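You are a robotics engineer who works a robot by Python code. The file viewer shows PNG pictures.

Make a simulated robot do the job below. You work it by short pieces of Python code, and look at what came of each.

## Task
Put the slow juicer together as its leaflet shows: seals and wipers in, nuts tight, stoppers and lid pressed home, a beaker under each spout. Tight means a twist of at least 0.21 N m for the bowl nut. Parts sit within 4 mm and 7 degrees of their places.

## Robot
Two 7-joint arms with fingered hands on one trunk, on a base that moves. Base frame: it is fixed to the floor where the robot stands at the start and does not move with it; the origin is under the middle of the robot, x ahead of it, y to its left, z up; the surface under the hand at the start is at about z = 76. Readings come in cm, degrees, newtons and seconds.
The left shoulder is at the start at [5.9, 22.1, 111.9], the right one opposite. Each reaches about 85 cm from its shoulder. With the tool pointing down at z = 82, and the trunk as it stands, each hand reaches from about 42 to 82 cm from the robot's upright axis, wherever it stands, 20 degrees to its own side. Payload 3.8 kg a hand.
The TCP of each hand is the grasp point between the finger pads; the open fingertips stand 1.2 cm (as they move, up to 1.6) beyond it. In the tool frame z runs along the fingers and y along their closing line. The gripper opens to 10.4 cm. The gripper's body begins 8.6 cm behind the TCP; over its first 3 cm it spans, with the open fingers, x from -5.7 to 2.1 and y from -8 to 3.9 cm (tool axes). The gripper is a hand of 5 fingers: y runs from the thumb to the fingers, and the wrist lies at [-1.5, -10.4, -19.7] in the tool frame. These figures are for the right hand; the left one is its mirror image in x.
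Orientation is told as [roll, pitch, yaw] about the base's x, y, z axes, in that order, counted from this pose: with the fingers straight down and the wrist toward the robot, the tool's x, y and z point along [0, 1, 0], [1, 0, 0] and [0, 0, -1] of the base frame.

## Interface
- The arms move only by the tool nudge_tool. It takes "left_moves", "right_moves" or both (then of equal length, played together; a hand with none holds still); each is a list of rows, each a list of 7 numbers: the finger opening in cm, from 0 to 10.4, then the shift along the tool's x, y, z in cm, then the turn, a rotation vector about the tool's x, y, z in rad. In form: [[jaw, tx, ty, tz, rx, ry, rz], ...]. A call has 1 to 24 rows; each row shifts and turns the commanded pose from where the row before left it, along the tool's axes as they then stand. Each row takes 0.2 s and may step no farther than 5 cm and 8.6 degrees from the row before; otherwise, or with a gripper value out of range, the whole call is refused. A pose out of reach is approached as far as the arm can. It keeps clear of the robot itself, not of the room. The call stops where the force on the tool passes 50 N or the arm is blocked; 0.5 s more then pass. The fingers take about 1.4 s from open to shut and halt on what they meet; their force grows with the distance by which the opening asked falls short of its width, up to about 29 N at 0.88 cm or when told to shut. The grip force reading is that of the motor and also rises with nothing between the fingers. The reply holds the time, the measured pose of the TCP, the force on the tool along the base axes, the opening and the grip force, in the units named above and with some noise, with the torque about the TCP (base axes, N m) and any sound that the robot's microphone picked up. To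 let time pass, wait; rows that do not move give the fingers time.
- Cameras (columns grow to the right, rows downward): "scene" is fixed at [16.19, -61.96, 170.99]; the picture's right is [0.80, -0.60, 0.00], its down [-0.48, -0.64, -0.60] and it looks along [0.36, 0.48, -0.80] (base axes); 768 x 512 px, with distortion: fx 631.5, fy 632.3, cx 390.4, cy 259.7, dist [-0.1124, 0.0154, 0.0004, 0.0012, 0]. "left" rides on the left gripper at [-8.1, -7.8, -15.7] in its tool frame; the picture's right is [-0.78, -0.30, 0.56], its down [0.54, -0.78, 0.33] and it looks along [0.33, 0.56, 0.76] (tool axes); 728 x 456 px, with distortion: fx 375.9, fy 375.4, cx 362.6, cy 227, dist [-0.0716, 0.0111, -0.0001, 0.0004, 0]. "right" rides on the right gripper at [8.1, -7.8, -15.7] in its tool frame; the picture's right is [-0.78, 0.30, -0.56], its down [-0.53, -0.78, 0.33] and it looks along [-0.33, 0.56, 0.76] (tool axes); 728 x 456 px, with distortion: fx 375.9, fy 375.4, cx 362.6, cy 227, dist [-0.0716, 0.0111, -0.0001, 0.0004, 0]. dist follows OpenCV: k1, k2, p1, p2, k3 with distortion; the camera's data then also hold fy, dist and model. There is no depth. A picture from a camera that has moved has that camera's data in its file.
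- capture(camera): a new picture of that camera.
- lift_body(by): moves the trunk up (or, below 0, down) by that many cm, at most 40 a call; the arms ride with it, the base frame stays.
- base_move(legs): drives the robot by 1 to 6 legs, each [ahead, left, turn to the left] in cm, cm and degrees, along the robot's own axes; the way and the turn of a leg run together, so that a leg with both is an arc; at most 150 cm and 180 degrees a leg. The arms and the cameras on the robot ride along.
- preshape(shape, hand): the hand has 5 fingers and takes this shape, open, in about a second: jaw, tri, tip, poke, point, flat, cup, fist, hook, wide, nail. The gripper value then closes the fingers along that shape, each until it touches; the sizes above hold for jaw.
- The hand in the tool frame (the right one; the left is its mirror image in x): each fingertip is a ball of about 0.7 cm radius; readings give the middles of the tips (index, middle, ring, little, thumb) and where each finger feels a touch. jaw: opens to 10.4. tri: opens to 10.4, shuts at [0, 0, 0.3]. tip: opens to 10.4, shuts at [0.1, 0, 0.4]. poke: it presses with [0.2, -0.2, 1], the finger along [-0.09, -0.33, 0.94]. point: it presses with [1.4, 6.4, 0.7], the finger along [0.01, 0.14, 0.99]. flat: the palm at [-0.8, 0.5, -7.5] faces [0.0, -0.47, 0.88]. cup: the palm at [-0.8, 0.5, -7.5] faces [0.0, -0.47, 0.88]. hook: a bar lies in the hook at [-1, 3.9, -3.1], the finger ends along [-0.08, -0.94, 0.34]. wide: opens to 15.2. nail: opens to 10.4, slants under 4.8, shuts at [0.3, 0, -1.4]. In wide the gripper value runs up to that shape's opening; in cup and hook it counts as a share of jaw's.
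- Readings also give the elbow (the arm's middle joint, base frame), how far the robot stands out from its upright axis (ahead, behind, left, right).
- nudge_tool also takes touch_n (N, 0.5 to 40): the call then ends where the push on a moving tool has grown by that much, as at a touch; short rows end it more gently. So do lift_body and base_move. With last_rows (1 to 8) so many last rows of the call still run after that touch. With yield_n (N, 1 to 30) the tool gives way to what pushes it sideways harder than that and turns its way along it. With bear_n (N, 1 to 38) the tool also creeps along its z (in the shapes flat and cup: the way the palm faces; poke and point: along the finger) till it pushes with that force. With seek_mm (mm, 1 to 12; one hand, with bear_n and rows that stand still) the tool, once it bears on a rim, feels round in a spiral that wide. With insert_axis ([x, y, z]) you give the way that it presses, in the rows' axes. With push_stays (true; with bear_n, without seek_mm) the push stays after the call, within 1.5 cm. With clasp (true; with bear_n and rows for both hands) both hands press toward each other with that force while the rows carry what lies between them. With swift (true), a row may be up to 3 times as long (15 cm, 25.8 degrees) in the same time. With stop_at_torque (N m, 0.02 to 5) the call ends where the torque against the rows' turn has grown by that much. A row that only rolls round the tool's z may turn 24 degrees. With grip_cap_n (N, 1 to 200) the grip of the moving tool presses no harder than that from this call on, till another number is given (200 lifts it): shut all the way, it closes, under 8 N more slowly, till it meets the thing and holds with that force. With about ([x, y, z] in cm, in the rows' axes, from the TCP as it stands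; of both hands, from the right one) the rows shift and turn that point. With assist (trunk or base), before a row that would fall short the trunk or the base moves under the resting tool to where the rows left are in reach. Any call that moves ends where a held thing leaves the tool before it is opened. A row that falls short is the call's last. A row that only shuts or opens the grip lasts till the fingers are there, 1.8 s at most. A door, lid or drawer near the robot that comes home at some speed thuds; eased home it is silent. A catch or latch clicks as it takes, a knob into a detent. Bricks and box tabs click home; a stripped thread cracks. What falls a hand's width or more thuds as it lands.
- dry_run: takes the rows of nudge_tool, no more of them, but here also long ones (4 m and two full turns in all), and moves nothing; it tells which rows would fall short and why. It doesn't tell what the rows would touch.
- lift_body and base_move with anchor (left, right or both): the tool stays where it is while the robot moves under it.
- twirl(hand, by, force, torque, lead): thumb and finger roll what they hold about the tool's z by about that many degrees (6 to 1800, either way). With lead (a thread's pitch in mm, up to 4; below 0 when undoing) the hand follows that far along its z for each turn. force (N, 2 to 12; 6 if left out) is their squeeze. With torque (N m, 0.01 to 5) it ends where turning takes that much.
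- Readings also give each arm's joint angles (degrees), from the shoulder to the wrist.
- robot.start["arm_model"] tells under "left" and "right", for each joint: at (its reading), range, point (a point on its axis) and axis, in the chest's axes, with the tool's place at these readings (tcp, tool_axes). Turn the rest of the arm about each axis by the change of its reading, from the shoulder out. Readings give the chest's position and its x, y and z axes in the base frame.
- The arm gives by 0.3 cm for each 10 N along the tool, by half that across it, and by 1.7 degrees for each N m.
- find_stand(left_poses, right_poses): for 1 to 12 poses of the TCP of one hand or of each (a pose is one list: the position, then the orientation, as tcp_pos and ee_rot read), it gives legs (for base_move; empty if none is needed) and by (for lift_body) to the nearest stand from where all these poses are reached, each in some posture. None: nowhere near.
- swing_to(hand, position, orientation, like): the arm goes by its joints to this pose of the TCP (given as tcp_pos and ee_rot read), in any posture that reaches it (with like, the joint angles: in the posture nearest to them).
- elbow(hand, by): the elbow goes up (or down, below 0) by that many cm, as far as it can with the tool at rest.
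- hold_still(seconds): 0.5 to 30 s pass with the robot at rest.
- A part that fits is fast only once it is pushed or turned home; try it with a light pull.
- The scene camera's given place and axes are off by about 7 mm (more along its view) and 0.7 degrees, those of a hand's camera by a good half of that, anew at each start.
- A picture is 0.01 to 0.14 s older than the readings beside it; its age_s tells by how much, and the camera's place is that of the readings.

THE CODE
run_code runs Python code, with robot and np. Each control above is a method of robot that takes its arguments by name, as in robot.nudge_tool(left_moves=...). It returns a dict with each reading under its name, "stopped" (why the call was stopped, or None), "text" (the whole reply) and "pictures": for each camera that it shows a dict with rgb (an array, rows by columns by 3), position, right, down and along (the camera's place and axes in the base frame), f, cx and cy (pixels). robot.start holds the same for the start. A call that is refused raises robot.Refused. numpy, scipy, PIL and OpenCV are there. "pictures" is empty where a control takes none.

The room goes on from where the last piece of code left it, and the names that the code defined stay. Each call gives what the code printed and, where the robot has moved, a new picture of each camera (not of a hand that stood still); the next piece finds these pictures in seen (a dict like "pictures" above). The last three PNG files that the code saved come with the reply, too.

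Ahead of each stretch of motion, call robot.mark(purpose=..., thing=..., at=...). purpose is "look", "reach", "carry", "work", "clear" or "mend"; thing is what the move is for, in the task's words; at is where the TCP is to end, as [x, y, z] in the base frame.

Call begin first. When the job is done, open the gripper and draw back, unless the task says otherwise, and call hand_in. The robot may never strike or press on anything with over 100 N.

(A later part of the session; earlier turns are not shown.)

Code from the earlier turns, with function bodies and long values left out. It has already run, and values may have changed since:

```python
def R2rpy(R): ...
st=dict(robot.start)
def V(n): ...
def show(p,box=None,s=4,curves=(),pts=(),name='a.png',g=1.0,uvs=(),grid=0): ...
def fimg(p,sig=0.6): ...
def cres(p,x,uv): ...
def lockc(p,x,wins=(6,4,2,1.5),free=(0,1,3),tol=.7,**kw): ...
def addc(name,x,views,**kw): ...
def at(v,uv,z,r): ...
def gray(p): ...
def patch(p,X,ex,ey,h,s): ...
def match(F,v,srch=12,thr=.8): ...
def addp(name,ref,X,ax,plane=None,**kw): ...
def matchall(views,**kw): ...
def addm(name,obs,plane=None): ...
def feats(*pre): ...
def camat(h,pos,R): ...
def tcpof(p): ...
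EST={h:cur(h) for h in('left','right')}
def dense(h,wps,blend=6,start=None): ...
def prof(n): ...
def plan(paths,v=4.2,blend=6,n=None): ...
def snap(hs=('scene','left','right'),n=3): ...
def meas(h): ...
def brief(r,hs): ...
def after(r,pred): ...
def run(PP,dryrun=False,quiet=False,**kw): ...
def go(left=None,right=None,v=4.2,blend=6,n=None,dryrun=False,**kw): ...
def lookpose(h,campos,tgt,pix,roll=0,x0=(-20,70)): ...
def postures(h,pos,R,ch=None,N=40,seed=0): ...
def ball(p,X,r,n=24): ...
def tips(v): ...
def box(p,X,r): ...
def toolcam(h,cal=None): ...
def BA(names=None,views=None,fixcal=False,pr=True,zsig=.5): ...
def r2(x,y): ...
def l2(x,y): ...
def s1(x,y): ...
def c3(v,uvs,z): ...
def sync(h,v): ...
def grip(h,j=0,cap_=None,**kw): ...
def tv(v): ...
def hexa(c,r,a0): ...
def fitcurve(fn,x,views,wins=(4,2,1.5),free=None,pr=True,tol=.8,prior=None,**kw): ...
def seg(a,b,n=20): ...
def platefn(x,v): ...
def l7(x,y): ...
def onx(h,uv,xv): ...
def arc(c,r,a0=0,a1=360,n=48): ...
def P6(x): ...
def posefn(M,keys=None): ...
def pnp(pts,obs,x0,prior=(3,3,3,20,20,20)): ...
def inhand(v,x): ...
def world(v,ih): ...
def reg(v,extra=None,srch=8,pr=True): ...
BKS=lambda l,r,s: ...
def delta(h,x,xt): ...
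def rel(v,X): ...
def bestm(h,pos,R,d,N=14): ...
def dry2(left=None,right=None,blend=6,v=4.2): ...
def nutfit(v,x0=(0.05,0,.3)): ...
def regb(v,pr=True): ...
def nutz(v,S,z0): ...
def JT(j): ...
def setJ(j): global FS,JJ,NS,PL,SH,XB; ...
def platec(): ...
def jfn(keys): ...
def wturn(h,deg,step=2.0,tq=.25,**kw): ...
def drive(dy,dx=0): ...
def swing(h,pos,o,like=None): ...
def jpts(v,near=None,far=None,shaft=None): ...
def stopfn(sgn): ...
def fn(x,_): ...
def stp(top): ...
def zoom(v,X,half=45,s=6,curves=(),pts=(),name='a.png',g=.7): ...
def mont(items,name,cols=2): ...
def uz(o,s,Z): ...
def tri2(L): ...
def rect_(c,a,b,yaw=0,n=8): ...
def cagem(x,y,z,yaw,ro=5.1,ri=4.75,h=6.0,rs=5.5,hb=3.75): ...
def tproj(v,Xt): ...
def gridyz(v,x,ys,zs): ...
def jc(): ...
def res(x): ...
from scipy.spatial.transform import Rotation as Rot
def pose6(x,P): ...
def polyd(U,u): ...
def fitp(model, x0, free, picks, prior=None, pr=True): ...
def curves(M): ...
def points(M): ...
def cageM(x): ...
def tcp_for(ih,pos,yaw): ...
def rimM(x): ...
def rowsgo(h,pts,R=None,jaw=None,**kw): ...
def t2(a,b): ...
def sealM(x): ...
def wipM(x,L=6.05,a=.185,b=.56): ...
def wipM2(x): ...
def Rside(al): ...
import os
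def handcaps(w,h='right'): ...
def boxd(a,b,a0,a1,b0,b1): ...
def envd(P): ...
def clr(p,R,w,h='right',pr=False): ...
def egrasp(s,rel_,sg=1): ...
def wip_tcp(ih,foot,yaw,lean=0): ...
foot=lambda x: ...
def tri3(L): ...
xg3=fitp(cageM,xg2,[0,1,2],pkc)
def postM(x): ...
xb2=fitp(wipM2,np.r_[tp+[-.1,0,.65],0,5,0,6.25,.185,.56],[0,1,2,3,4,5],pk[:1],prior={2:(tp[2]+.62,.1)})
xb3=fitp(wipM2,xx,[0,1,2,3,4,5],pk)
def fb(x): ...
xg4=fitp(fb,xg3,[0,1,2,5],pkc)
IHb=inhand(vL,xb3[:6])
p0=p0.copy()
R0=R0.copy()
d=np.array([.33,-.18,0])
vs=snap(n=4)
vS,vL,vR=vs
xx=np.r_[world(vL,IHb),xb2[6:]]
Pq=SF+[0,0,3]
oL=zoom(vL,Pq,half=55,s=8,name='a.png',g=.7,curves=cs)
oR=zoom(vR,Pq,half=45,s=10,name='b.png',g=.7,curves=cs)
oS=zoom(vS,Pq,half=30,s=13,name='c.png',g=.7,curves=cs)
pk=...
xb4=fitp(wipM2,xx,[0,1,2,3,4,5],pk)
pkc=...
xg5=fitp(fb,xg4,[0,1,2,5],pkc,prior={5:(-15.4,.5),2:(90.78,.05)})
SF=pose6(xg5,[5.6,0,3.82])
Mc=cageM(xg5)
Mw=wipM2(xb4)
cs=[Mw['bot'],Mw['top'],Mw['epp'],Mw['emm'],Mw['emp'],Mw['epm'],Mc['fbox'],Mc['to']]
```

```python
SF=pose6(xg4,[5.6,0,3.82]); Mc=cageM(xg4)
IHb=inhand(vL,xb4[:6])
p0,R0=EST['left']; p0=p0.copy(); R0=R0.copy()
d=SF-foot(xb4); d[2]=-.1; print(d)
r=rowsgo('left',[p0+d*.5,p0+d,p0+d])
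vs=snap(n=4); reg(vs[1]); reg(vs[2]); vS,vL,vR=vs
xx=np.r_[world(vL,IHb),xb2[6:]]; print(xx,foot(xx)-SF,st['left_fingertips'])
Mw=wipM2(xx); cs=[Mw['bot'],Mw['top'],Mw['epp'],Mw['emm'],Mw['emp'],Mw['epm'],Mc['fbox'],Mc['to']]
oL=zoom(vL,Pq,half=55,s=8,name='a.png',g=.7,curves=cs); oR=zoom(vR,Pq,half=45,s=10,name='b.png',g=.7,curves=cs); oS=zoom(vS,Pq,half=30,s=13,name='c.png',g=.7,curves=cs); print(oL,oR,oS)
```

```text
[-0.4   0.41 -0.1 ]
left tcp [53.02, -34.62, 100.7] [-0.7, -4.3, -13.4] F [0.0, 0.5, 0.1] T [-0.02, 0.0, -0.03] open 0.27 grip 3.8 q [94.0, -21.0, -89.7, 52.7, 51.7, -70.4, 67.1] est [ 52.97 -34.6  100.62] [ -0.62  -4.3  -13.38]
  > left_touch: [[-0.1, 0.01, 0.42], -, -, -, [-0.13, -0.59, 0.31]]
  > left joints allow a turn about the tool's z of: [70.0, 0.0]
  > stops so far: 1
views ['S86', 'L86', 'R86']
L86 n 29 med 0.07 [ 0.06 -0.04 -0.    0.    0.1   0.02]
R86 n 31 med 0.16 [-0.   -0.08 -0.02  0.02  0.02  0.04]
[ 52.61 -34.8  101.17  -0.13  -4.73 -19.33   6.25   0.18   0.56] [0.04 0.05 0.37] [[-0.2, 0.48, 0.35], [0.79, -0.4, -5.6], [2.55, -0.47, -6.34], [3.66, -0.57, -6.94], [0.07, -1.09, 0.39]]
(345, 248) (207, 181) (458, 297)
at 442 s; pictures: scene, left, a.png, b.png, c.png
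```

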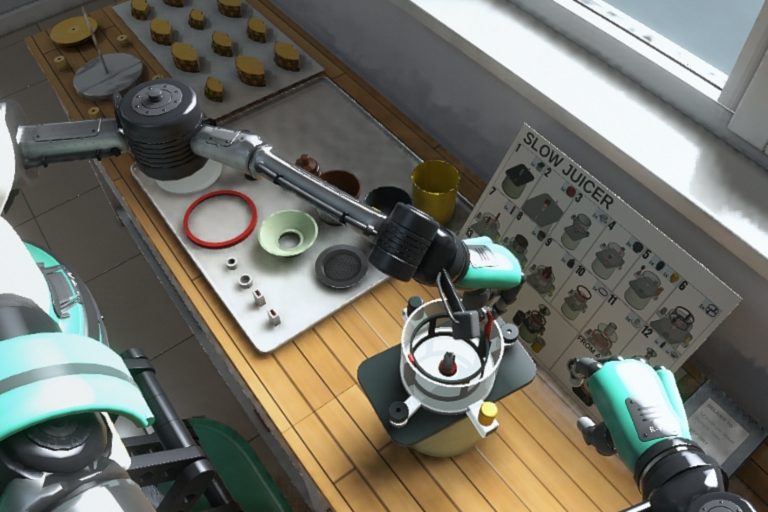

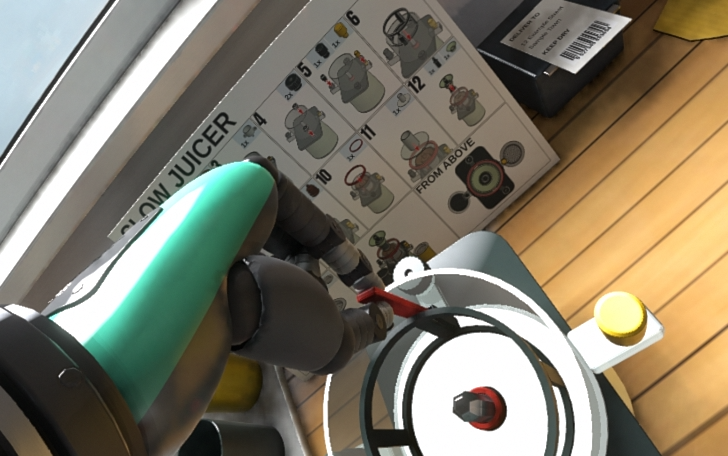

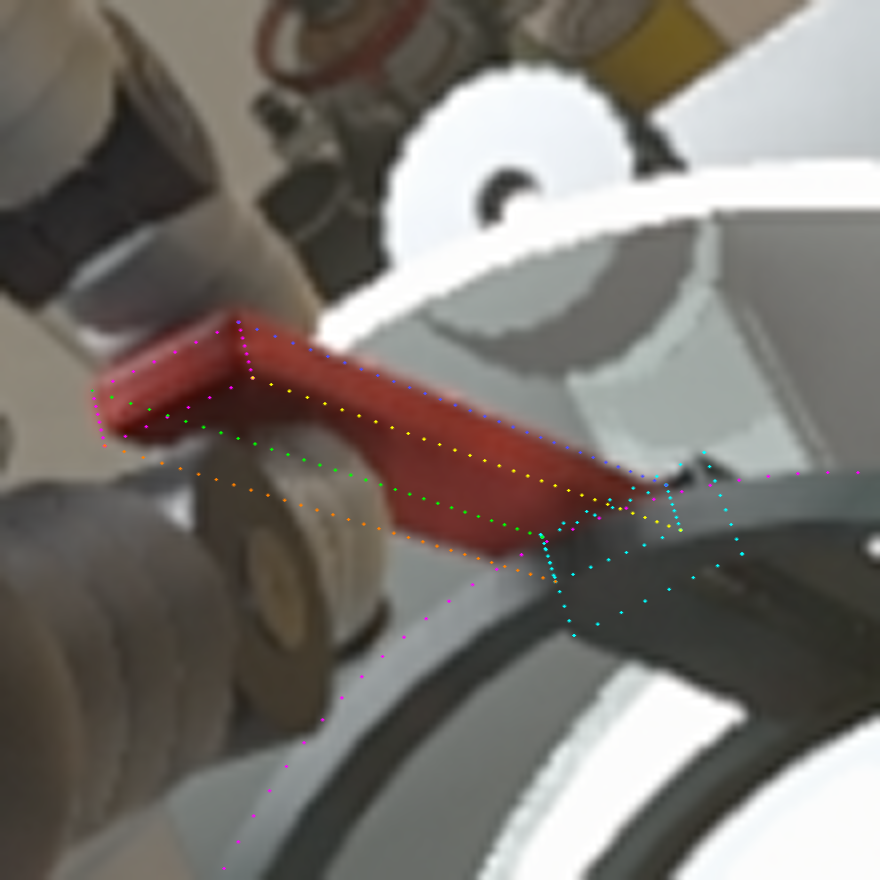

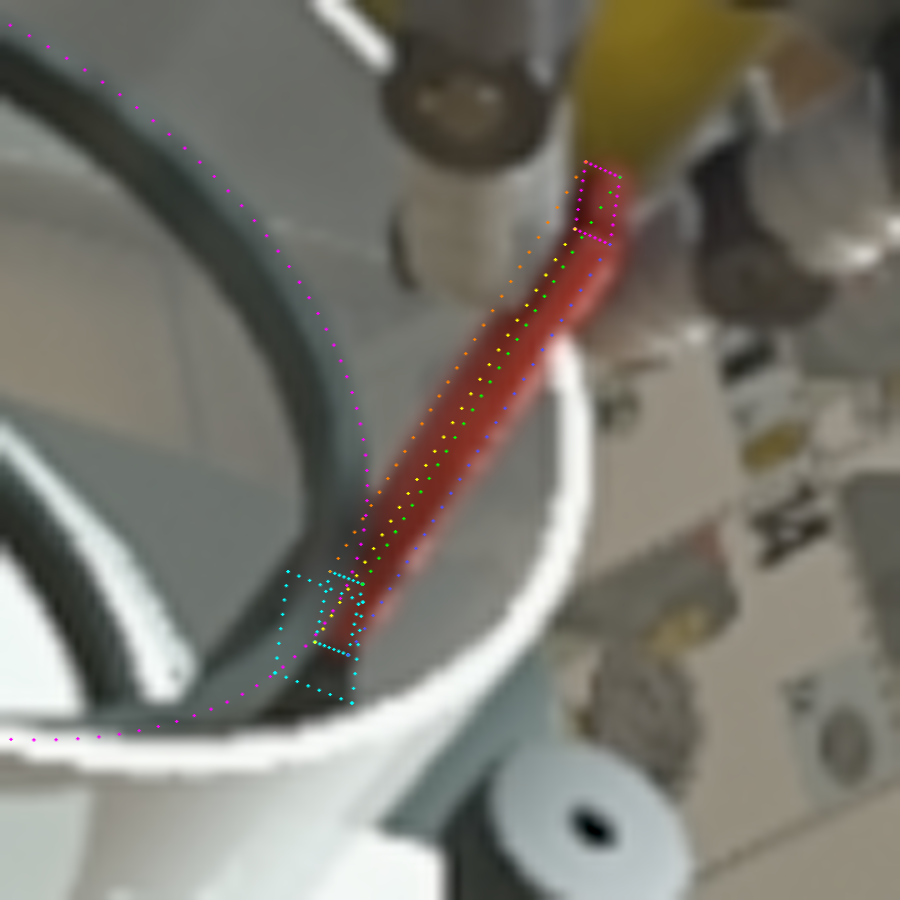

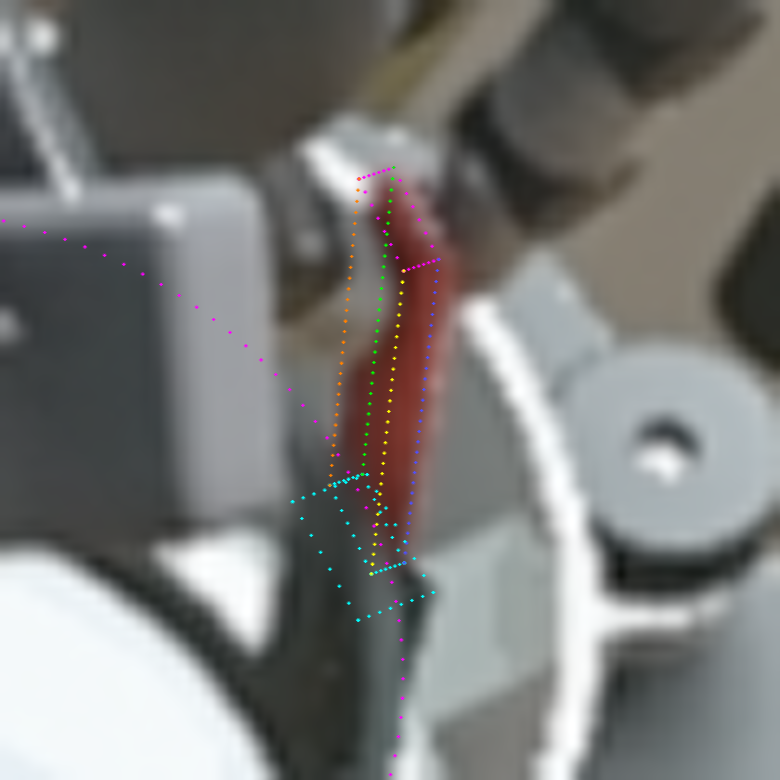

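```python
p0,R0=EST['left']; p0=p0.copy(); R0=R0.copy()
d=np.array([-.02,-.03,0])
r=rowsgo('left',[p0+d+[0,0,-z] for z in (.08,.22,.38,.55,.75,.95,1.1)],touch_n=1.8)
vs=snap(n=4); reg(vs[1]); reg(vs[2]); vS,vL,vR=vs
xx=np.r_[world(vL,IHb),xb2[6:]]; print(xx,foot(xx)-SF,st['left_fingertips'])
Mw=wipM2(xx); cs=[Mw['bot'],Mw['top'],Mw['epp'],Mw['emm'],Mw['emp'],Mw['epm'],Mc['fbox'],Mc['to']]
oL=zoom(vL,Pq,half=55,s=8,name='a.png',g=.7,curves=cs); oR=zoom(vR,Pq,half=45,s=10,name='b.png',g=.7,curves=cs); oS=zoom(vS,Pq,half=30,s=13,name='c.png',g=.7,curves=cs); print(oL,oR,oS)
```

```text
left tcp [52.82, -34.81, 100.37] [-0.7, -4.3, -13.5] F [-0.4, 0.4, 0.8] T [0.0, -0.02, 0.03] open 0.33 grip 5.0 q [93.5, -21.3, -89.8, 52.3, 51.3, -70.2, 67.1] est [ 52.89 -34.84 100.29] [ -0.64  -4.31 -13.48]
  > left_touch: [[-0.12, 0.02, 0.41], -, -, -, [-0.07, -0.52, 0.26]]
  > left joints allow a turn about the tool's z of: [70.0, 0.0]
  > stops so far: 1
  > stopped in row 6 (left hand): the force on the tool changed by as much as was asked; the commanded pose now lies on the row's line, as far along as the tool got
views ['S87', 'L87', 'R87']
L87 n 29 med 0.09 [ 0.    0.05  0.07 -0.07  0.03 -0.  ]
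R87 n 30 med 0.17 [-0.   -0.08 -0.01  0.02  0.02  0.03]
[ 52.59 -34.92 100.75  -0.12  -4.68 -19.35   6.25   0.18   0.56] [ 0.02 -0.07 -0.06] [[-0.2, 0.48, 0.35], [0.79, -0.4, -5.6], [2.55, -0.47, -6.34], [3.66, -0.57, -6.94], [-0.15, -1.09, 0.24]]
(340, 248) (207, 181) (458, 297)
at 444 s; pictures: scene, left, a.png, b.png, c.png
```

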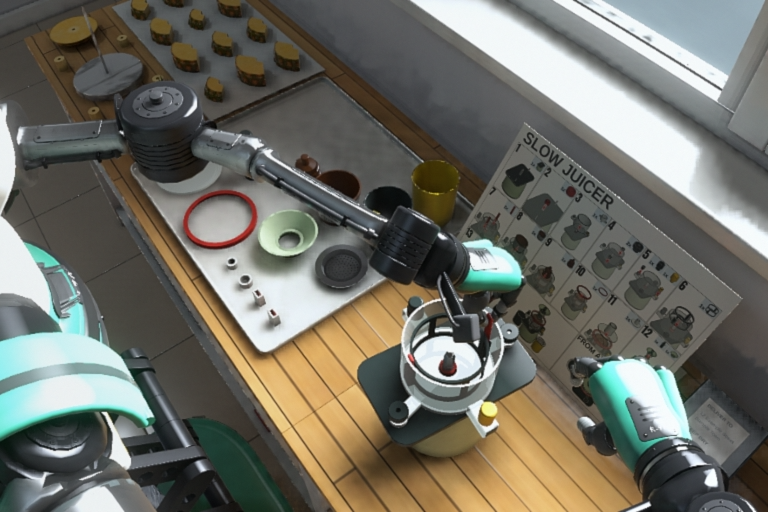

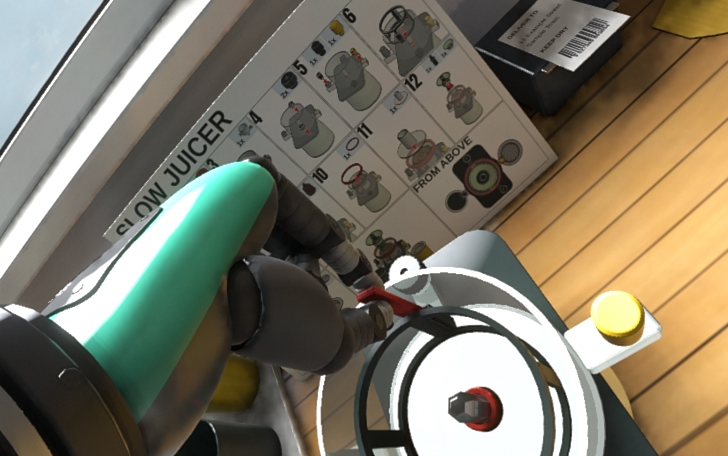

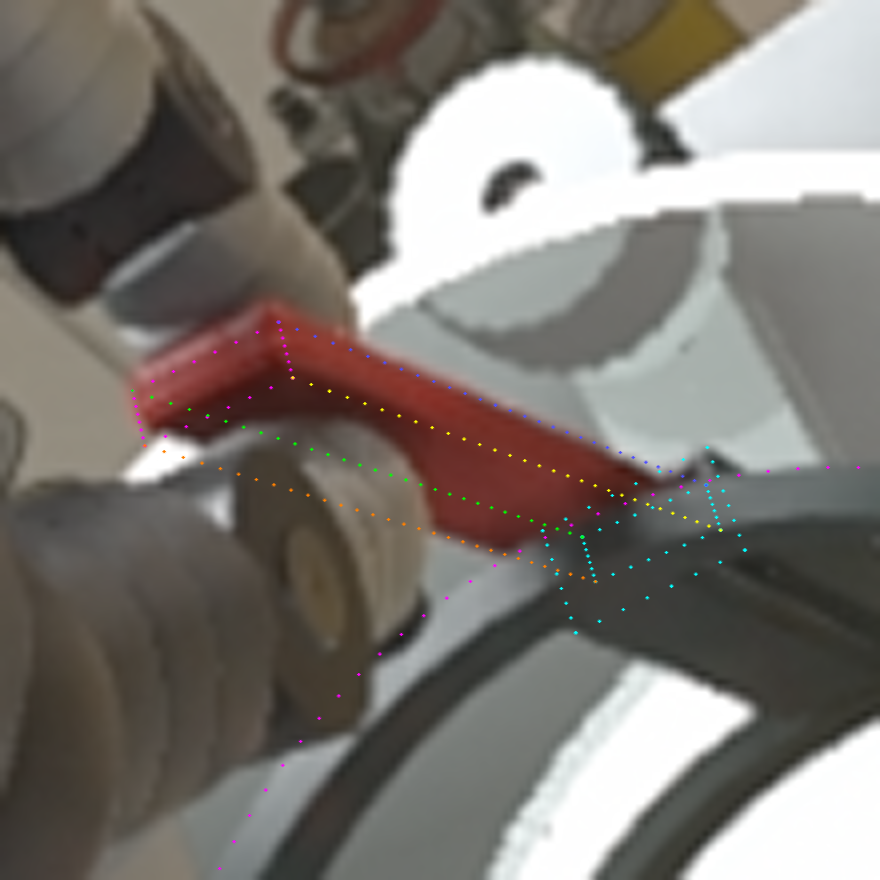

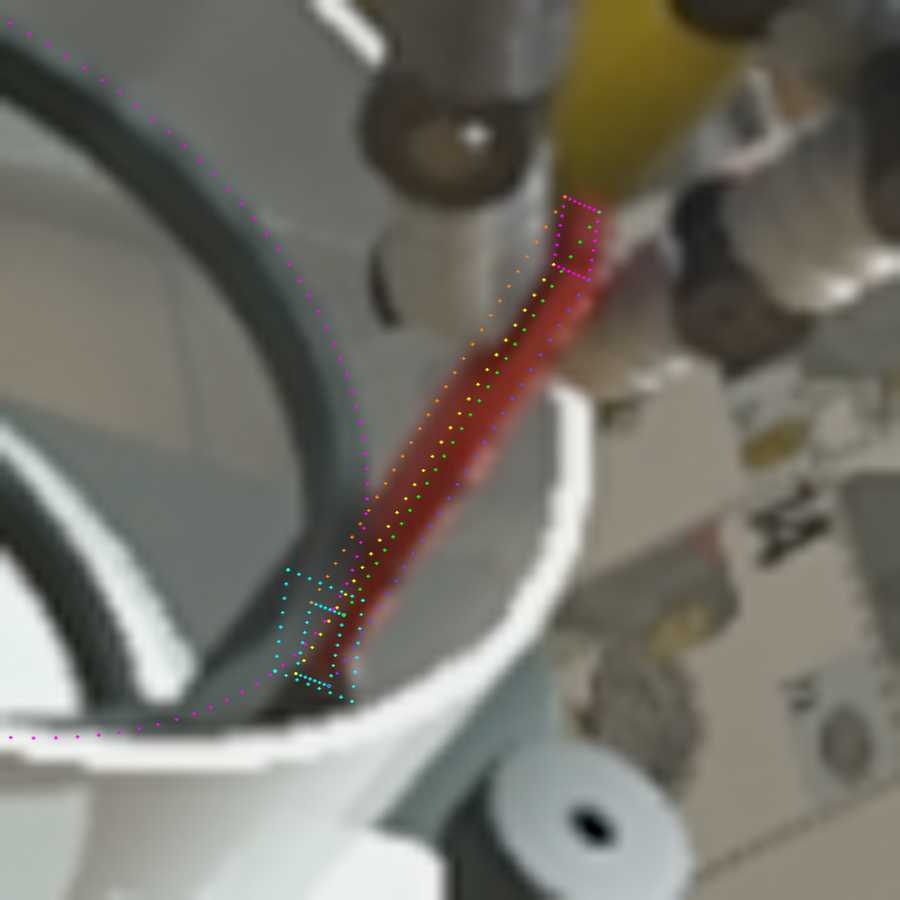

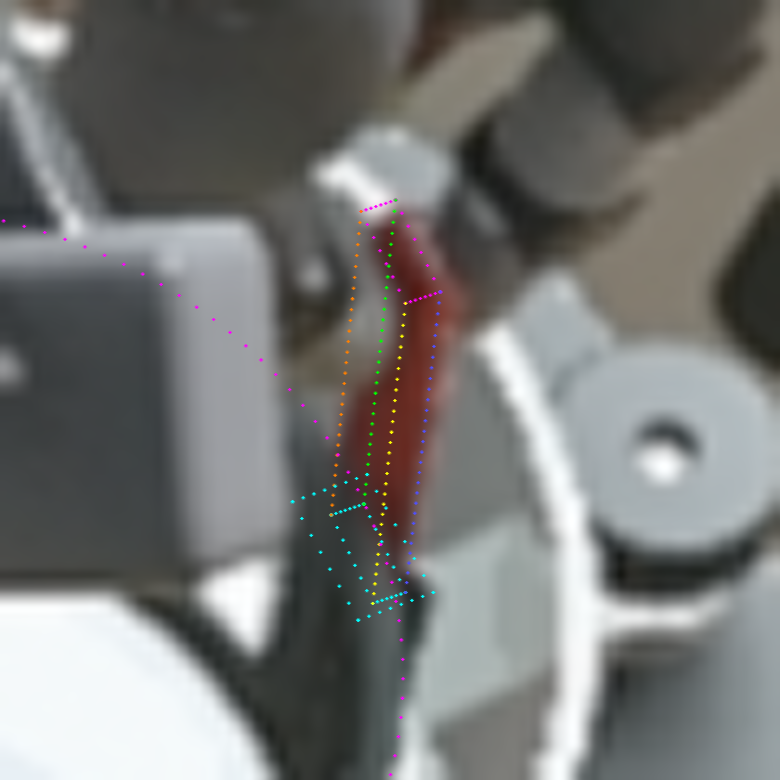

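```python
pk=[(vL,oL,8,dict(pm=(272,297),mm=(287,350),pp=(128,378),mp=(147,425),epm=[(360,338),(450,380),(550,428),(640,470)],emp=[(440,530),(490,548)])),
    (vR,oR,10,dict(emp=[(470,365),(420,435),(375,510)],epm=[(570,345),(500,450),(430,550),(375,630)],pp=(607,208))),
    (vS,oS,13,dict(epm=[(462,310),(440,420),(420,530)],emp=[(355,400),(343,470)]))]
xb5=fitp(wipM2,xx,[0,1,2,3,4,5],pk); 
Rc=Rot.from_euler('z',xg4[5],degrees=True).as_matrix()
print((foot(xb5)-SF)@Rc)
Mw=wipM2(xb5)
for k in('bpp','bpm','bmm','bmp'): print(k,((Mw[k]-SF)@Rc).round(2))
show(V(vL),box=(395,290,445,335),s=18,name='a.png',g=.55)
show(V(vR),box=(228,228,262,262),s=24,name='b.png',g=.5)
show(V('R84'),box=(228,228,262,262),s=24,name='c.png',g=.5)
```

```text
fit [ 52.73 -34.97 100.75   1.95  -4.81 -15.52   6.25   0.18   0.56] rms 0.43 max 0.78
[ 0.2   0.18 -0.05]
bpp [ 0.38  0.74 -0.02]
bpm [ 0.38 -0.38 -0.06]
bmm [ 0.01 -0.38 -0.09]
bmp [ 0.01  0.74 -0.05]
Traceback (most recent call last):
  File "code175", line 9, in <module>
    show(V(vL),box=(395,290,445,335),s=18,name='a.png',g=.55)
         ~^^^^
  File "code14", line 13, in V
    def V(n): return corr(VIEWS[n])
                     ~~~~^^^^^^^^^^
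  File "code14", line 8, in corr
    R=Rc(p); q=dict(p); q['position']=np.array(p['position'])+R.T@d[:3]
TypeError: 'numpy.ndarray' object is not callable
at 444 s; pictures: none, as the robot has not moved
```

```python
RCAGE=Rc
def Rc(p):
    R=np.array([p['right'],p['down'],p['along']],float); u_,_,vt=np.linalg.svd(R); return u_@vt
import types
def gnames(co):
    s=set(co.co_names)
    for c in co.co_consts:
        if isinstance(c,types.CodeType): s|=gnames(c)
    return s
G=globals(); used={}
for n,f in list(G.items()):
    if isinstance(f,types.FunctionType) and f.__globals__ is G:
        for g_ in gnames(f.__code__):
            if g_ in G and not isinstance(G[g_],(types.FunctionType,types.ModuleType,type)): used.setdefault(g_,[]).append(n)
print({k:(type(G[k]).__name__,v[:4]) for k,v in used.items()})
print([n for n,f in G.items() if isinstance(f,types.FunctionType) and 'Rc' in gnames(f.__code__)])
print(foot(np.r_[world(vL,IHb),6.25])-SF)
print(sorted(n for n,f in G.items() if isinstance(f,types.FunctionType)))
```

```text
{'items': ('dict', ['cap', 'upd', 'matchall', 'addm']), 'robot': ('Robot', ['cap', 'okp', 'dry', 'meas']), 'c_': ('ndarray', ['ray', 'fproj', 'circ', 'edges']), 'T': ('dict', ['proj', 'R2rpy', 'fk_chest', 'chest']), 'RT0': ('ndarray', ['rpy2R', 'R2rpy']), 'AM': ('dict', ['fk_chest', 'ik', 'fkJ', 'ik1']), 'st': ('dict', ['chest', 'ik', 'upd', 'cur']), 'r_': ('float', ['ik', 'fkJ', 'ik1', 'dense']), 'x': ('ndarray', ['ik', 'lockc', 'lookpose', 'fitcurve']), 'PT': ('dict', ['fkJ']), 'AX': ('dict', ['fkJ']), 'SEEDS': ('list', ['ikm']), 'VD': ('dict', ['corr', 'BA', 'reg', 'regb']), 'CAL': ('dict', ['corr', 'BA']), 'VIEWS': ('dict', ['V', 'edges', 'gray', 'BA']), 'FT': ('dict', ['addc', 'addp', 'matchall', 'addm']), 'TOOLOBS': ('list', ['BA']),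 'ZT': ('list', ['BA']), 'MNT': ('dict', ['camat', 'tcpof', 'lookpose', 'toolcam']), 'MR': ('dict', ['camat', 'tcpof', 'toolcam', 'sync']), 'EST': ('dict', ['dense', 'brief', 'after', 'run']), 'JAW': ('dict', ['dense', 'run', 'grip', 'rowsgo']), 'NV': ('list', ['snap']), 'BK': ('list', ['BKS']), 'L': ('list', ['f']), 'XB': ('ndarray', ['regb', 'setJ', 'jc']), 'SH0': ('ndarray', ['JT', 'setJ', 'jpts']), 'JJ': ('ndarray', ['setJ', 'jpts']), 'XB0': ('ndarray', ['setJ']), 'NS': ('ndarray', ['setJ']), 'PL': ('ndarray', ['setJ']), 'NS0': ('ndarray', ['setJ', 'jpts']), 'FS': ('ndarray', ['setJ']), 'PL0': ('ndarray', ['setJ', 'platec']), 'FS0': ('ndarray', ['setJ', 'jpts']), 'SH': ('ndarray', ['setJ', 'jc']), 'JM': ('dict', ['jfn']), 'o': ('tuple', ['res']), 's': ('float', ['res']), 'p': ('ndarray', ['res']), 'oL': ('tuple', ['t2']), 'oR': ('tuple', ['t2']), 'kw_': ('ndarray', ['Rside', 'egrasp']), 'nw': ('ndarray', ['Rside', 'egrasp']), 'tw': ('ndarray', ['Rside', 'egrasp']), 'xg': ('ndarray', ['envd']), 'RIM': ('ndarray', ['envd']), 'xw3': ('ndarray', ['egrasp'])}
['ray', 'proj', 'corr', 'tcpof', 'sync']
[ 0.02 -0.07 -0.06]
['BA', 'BKS', 'JT', 'KD', 'P6', 'R2rpy', 'Rc', 'Rside', 'V', 'addc', 'addm', 'addp', 'after', 'arc', 'asR', 'at', 'ball', 'bestm', 'box', 'boxd', 'brief', 'c3', 'cageM', 'cagem', 'camat', 'cap', 'cedges', 'chest', 'circ', 'clr', 'corr', 'cres', 'crop', 'cur', 'curves', 'delta', 'dense', 'drive', 'dry', 'dry2', 'edges', 'egrasp', 'envd', 'fb', 'feats', 'fimg', 'fitcurve', 'fitp', 'fk', 'fkJ', 'fk_chest', 'fn', 'foot', 'fproj', 'gam', 'gaussian_filter', 'gnames', 'go', 'gray', 'gridyz', 'grip', 'handcaps', 'hexa', 'ik', 'ik1', 'ikm', 'inhand', 'jc', 'jfn', 'jpts', 'l2', 'l7', 'least_squares', 'lockc', 'lookpose', 'map_coordinates', 'match', 'matchall', 'meas',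 'mont', 'nutfit', 'nutz', 'okp', 'onx', 'onz', 'ortho', 'patch', 'plan', 'platec', 'platefn', 'pnp', 'points', 'polyd', 'pose6', 'posefn', 'postM', 'postures', 'prof', 'proj', 'r2', 'ray', 'rc', 'rect', 'rect_', 'reg', 'regb', 'rel', 'res', 'rimM', 'rodr', 'rowsgo', 'rpy2R', 'run', 's1', 'sa', 'save', 'sealM', 'seg', 'setJ', 'show', 'snap', 'stopfn', 'stp', 'swing', 'sync', 't2', 'tcp_for', 'tcpof', 'tips', 'toolcam', 'torows', 'tproj', 'tri', 'tri2', 'tri3', 'tv', 'upd', 'uz', 'wipM', 'wipM2', 'wip_tcp', 'world', 'wturn', 'zoom']
at 444 s; pictures: none, as the robot has not moved
```

```python
Mw=wipM2(xb5); inn=rect_(SF,.31,.64,xg4[5])
cs=[Mw['bot'],Mc['fbox'],Mw['epm'],Mw['emp']]
show(V(vL),box=(395,290,445,335),s=14,name='t1.png',g=.55,curves=cs)
show(V(vR),box=(228,228,262,262),s=19,name='t2.png',g=.5,curves=cs)
show(V('R84'),box=(228,228,262,262),s=19,name='t3.png',g=.5,curves=[Mc['fbox']])
show(V(vR),box=(228,228,262,262),s=19,name='t4.png',g=.5)
mont(['t1.png','t2.png','t3.png','t4.png'],'a.png',2)
for i in range(1,5): os.remove('t%d.png'%i)
```

```text
at 444 s; pictures: a.png
```

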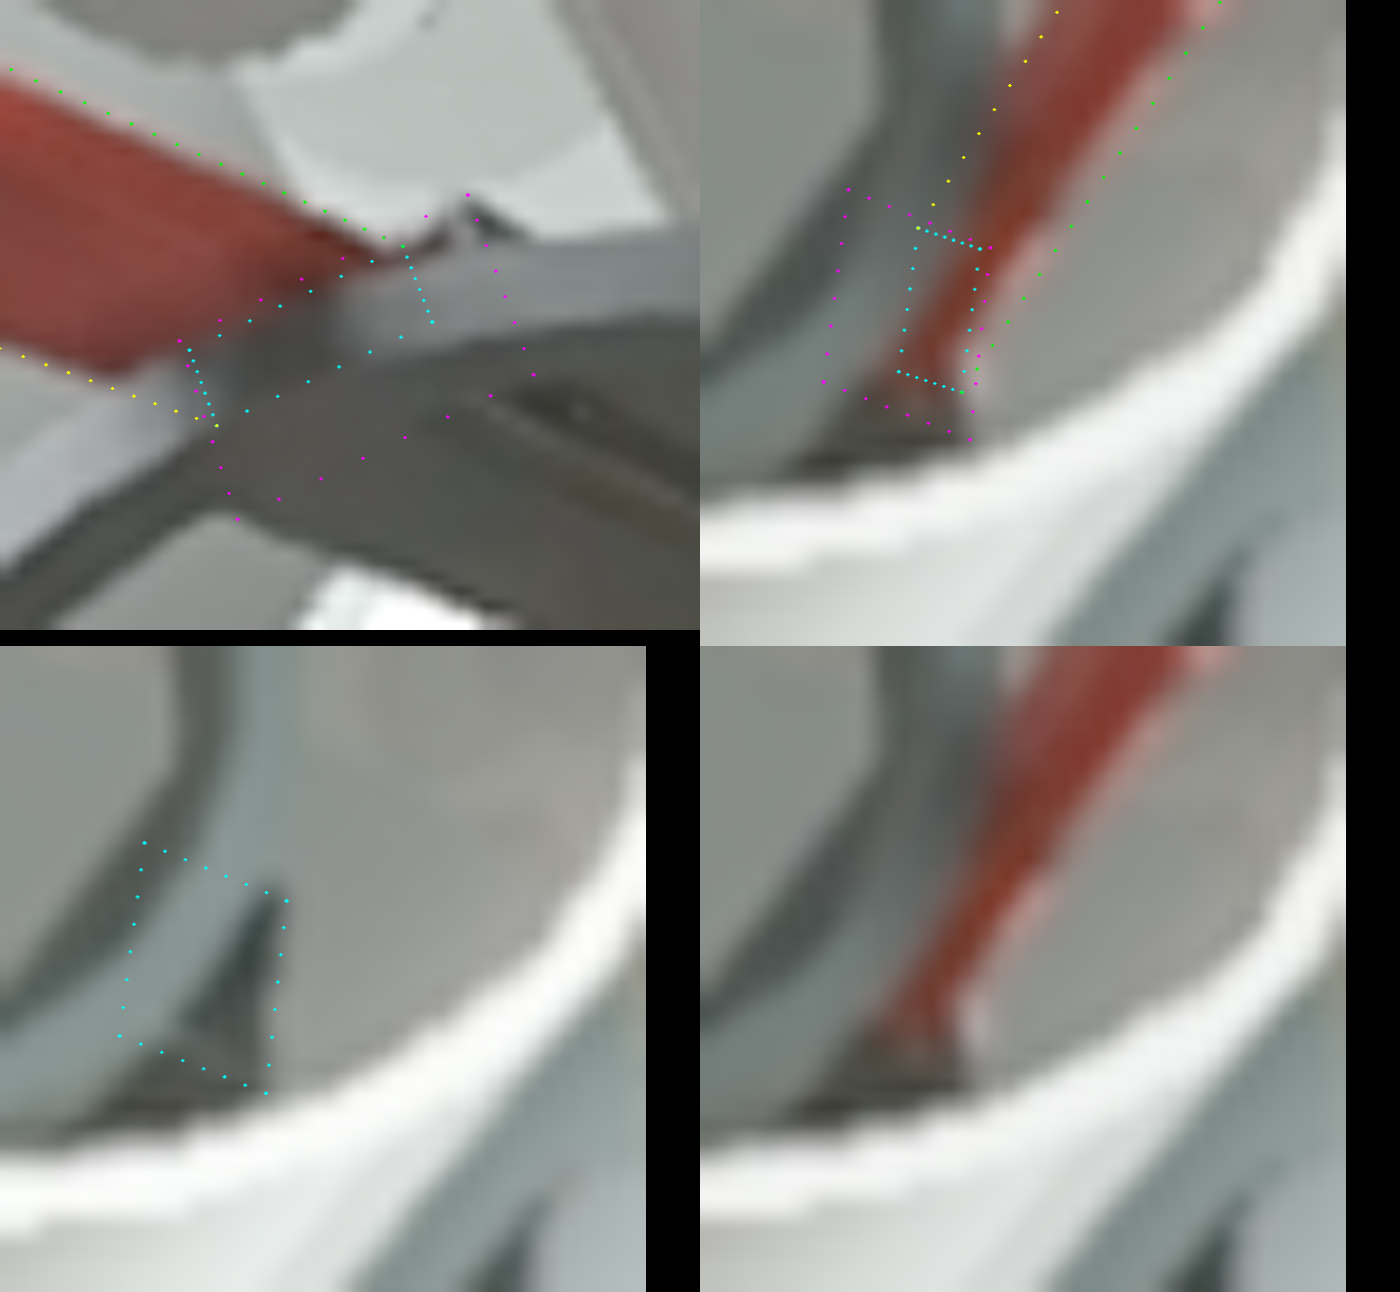

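```python
IHb=inhand(vL,xb5[:6])
p0,R0=EST['left']; p0=p0.copy(); R0=R0.copy()
d=RCAGE@np.array([-.16,-.16,0]); print(d)
r=rowsgo('left',[p0+[0,0,.2],p0+d+[0,0,.25],p0+d+[0,0,.2]]+[p0+d+[0,0,-z] for z in (-.08,.05,.2,.38,.58,.78)],touch_n=1.8)
vs=snap(n=4); reg(vs[1]); reg(vs[2]); vS,vL,vR=vs
xx=np.r_[world(vL,IHb),xb2[6:]]; print(xx,(foot(xx)-SF)@RCAGE,st['left_fingertips'])
Mw=wipM2(xx); cs=[Mw['bot'],Mw['top'],Mw['epp'],Mw['emm'],Mw['emp'],Mw['epm'],Mc['fbox'],Mc['to']]
oL=zoom(vL,Pq,half=55,s=8,name='a.png',g=.7,curves=cs); oR=zoom(vR,Pq,half=45,s=10,name='b.png',g=.7,curves=cs); oS=zoom(vS,Pq,half=30,s=13,name='c.png',g=.7,curves=cs); print(oL,oR,oS)
```

```text
[-0.2  -0.11  0.  ]
left tcp [52.76, -34.91, 100.27] [-0.7, -4.3, -13.5] F [0.5, 0.2, 0.3] T [0.01, -0.02, 0.01] open 0.33 grip 4.8 q [93.5, -21.4, -89.7, 52.5, 51.1, -70.4, 67.3] est [ 52.68 -34.89 100.27] [ -0.63  -4.31 -13.44]
  > left_touch: [[-0.03, 0.04, 0.43], -, -, -, [-0.05, -0.5, 0.16]]
  > left joints allow a turn about the tool's z of: [70.0, 0.0]
  > stops so far: 1
  > stopped in row 7 (left hand): the force on the tool changed by as much as was asked; the commanded pose now lies on the row's line, as far along as the tool got
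views ['S88', 'L88', 'R88']
L88 n 29 med 0.1 [-0.   -0.09  0.14  0.02  0.08 -0.01]
R88 n 31 med 0.16 [-0.   -0.08 -0.01  0.03  0.02  0.04]
[ 52.52 -35.08 100.81   1.92  -4.86 -15.51   6.25   0.18   0.56] [0.02 0.02 0.01] [[-0.2, 0.48, 0.35], [0.79, -0.4, -5.6], [2.55, -0.47, -6.34], [3.66, -0.57, -6.94], [-0.15, -1.09, 0.24]]
(337, 246) (207, 181) (458, 297)
at 446 s; pictures: scene, a.png, b.png, c.png
```

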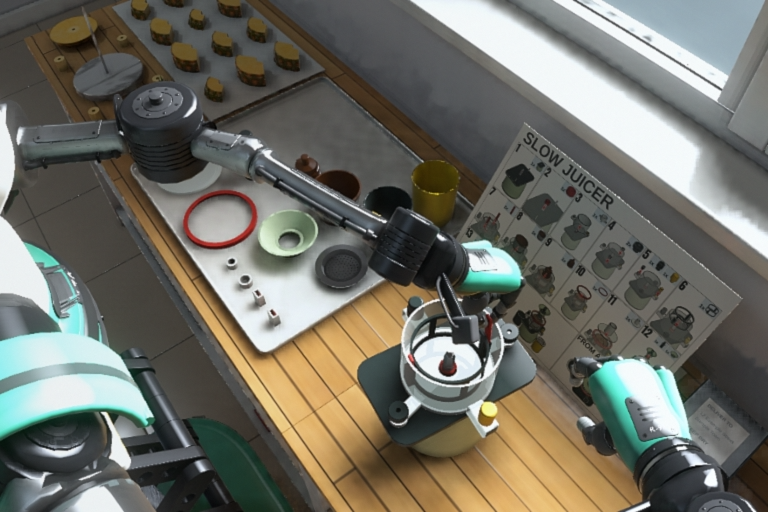

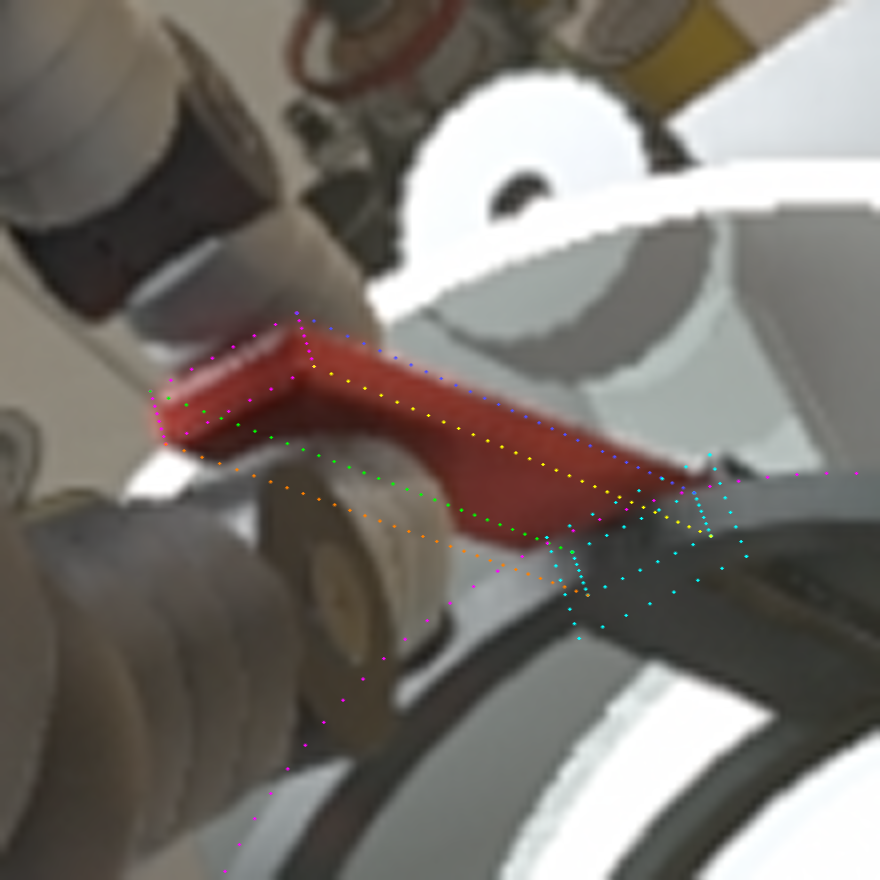

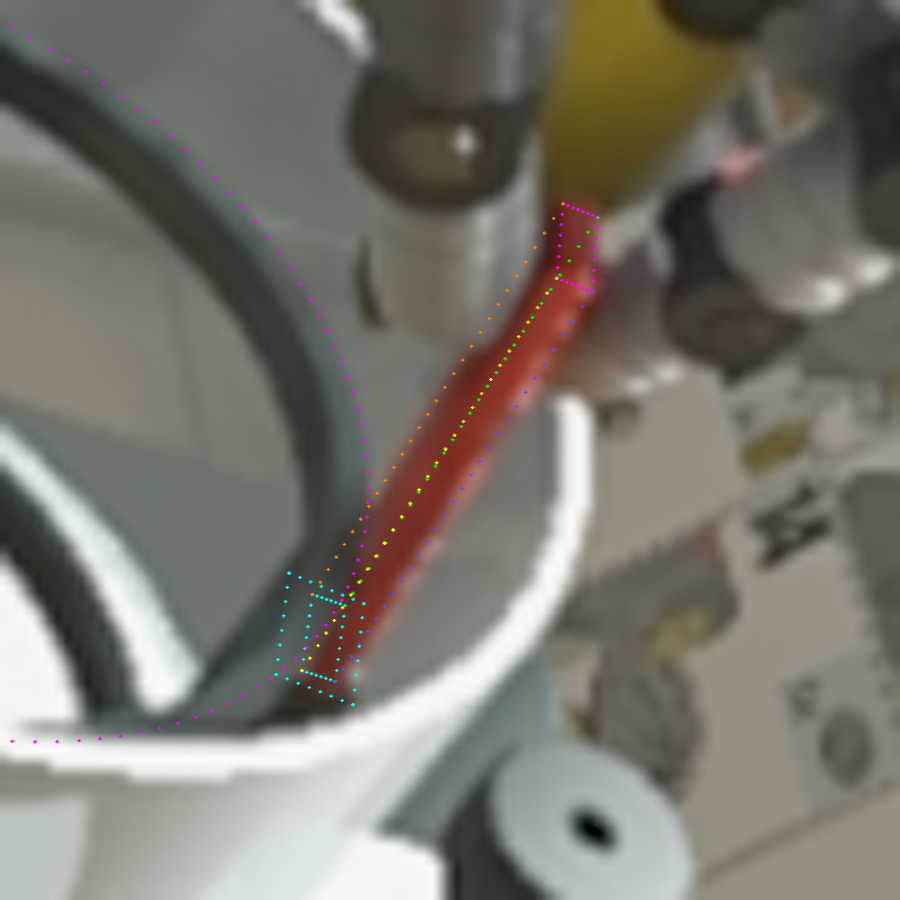

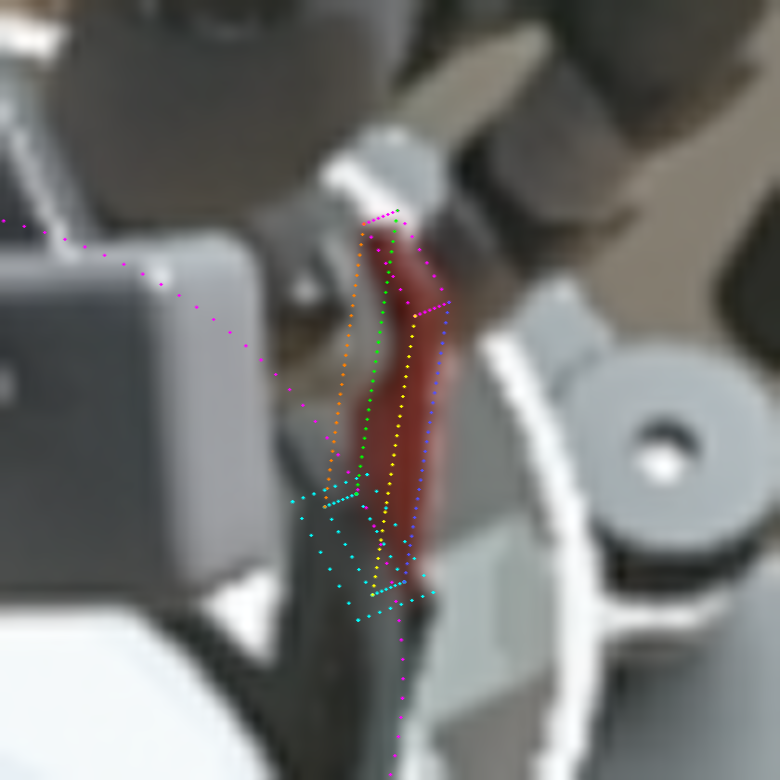

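```python
p0,R0=EST['left']; p0=p0.copy(); R0=R0.copy()
t_=RCAGE[:,1]; e_=RCAGE[:,0]
R1=Rot.from_rotvec(t_*np.radians(5)).as_matrix()@R0
p1=p0+e_*.3+[0,0,.6]
print(R2rpy(R1))
dry2(left=[(p1,R1),(p1-[0,0,1.5],R1)],blend=.2)
```

```text
[ -0.45   0.69 -13.45]
3 ['every row is in reach']
at 446 s; pictures: scene
```

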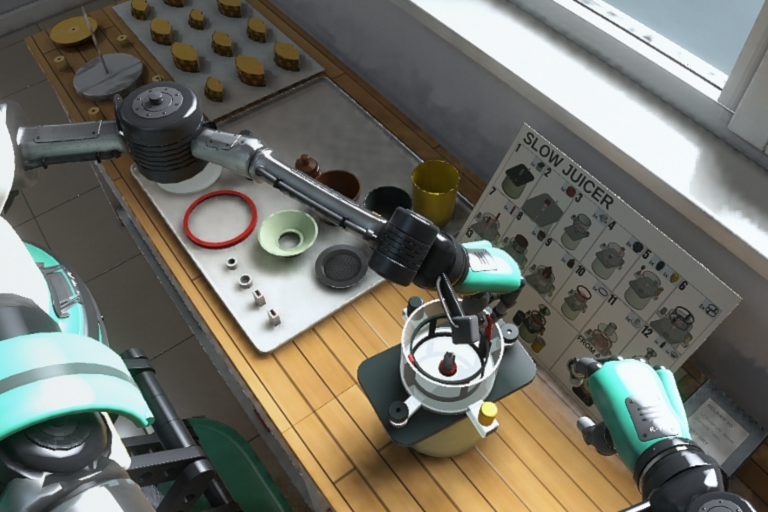

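```python
Rh=Rot.from_rotvec(t_*np.radians(2.5)).as_matrix()@R0
r=rowsgo('left',[(p0+[0,0,.35],R0),(p0+e_*.15+[0,0,.6],Rh),(p1,R1),(p1,R1)])
vs=snap(n=4); reg(vs[1]); reg(vs[2]); vS,vL,vR=vs
xx=np.r_[world(vL,IHb),xb2[6:]]; print(xx,(foot(xx)-SF)@RCAGE,st['left_fingertips'],st['chest position'])
Mw=wipM2(xx); cs=[Mw['bot'],Mw['top'],Mw['epp'],Mw['emm'],Mw['emp'],Mw['epm'],Mc['fbox'],Mc['to']]
oL=zoom(vL,Pq,half=55,s=8,name='a.png',g=.7,curves=cs); oR=zoom(vR,Pq,half=45,s=10,name='b.png',g=.7,curves=cs); oS=zoom(vS,Pq,half=30,s=13,name='c.png',g=.7,curves=cs); print(oL,oR,oS)
```

```text
left tcp [52.91, -34.94, 100.79] [-0.2, -1.5, -13.4] F [0.0, -0.3, -1.0] T [0.0, 0.0, -0.01] open 0.29 grip 4.3 q [93.9, -23.7, -87.7, 47.3, 53.9, -71.3, 62.7] est [ 52.93 -34.94 100.84] [ -0.38  -0.06 -13.42]
  > left_touch: [[-0.07, -0.05, 0.44], -, -, -, [-0.12, -0.44, 0.31]]
  > left joints allow a turn about the tool's z of: [60.0, 0.0]
  > stops so far: 1
views ['S89', 'L89', 'R89']
L89 n 31 med 0.1 [ 0.04 -0.13  0.05  0.06  0.05  0.09]
R89 n 30 med 0.15 [-0.01 -0.09  0.    0.02  0.02  0.04]
[ 52.72 -35.13 101.4    2.15  -1.97 -15.54   6.25   0.18   0.56] [-0.08  0.05  0.58] [[-0.2, 0.48, 0.35], [0.79, -0.4, -5.6], [2.55, -0.47, -6.34], [3.66, -0.57, -6.94], [-0.15, -1.09, 0.24]] [-0.45, -8.41, 120.36]
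(343, 249) (207, 181) (458, 297)
at 447 s; pictures: scene, left, a.png, b.png, c.png
```

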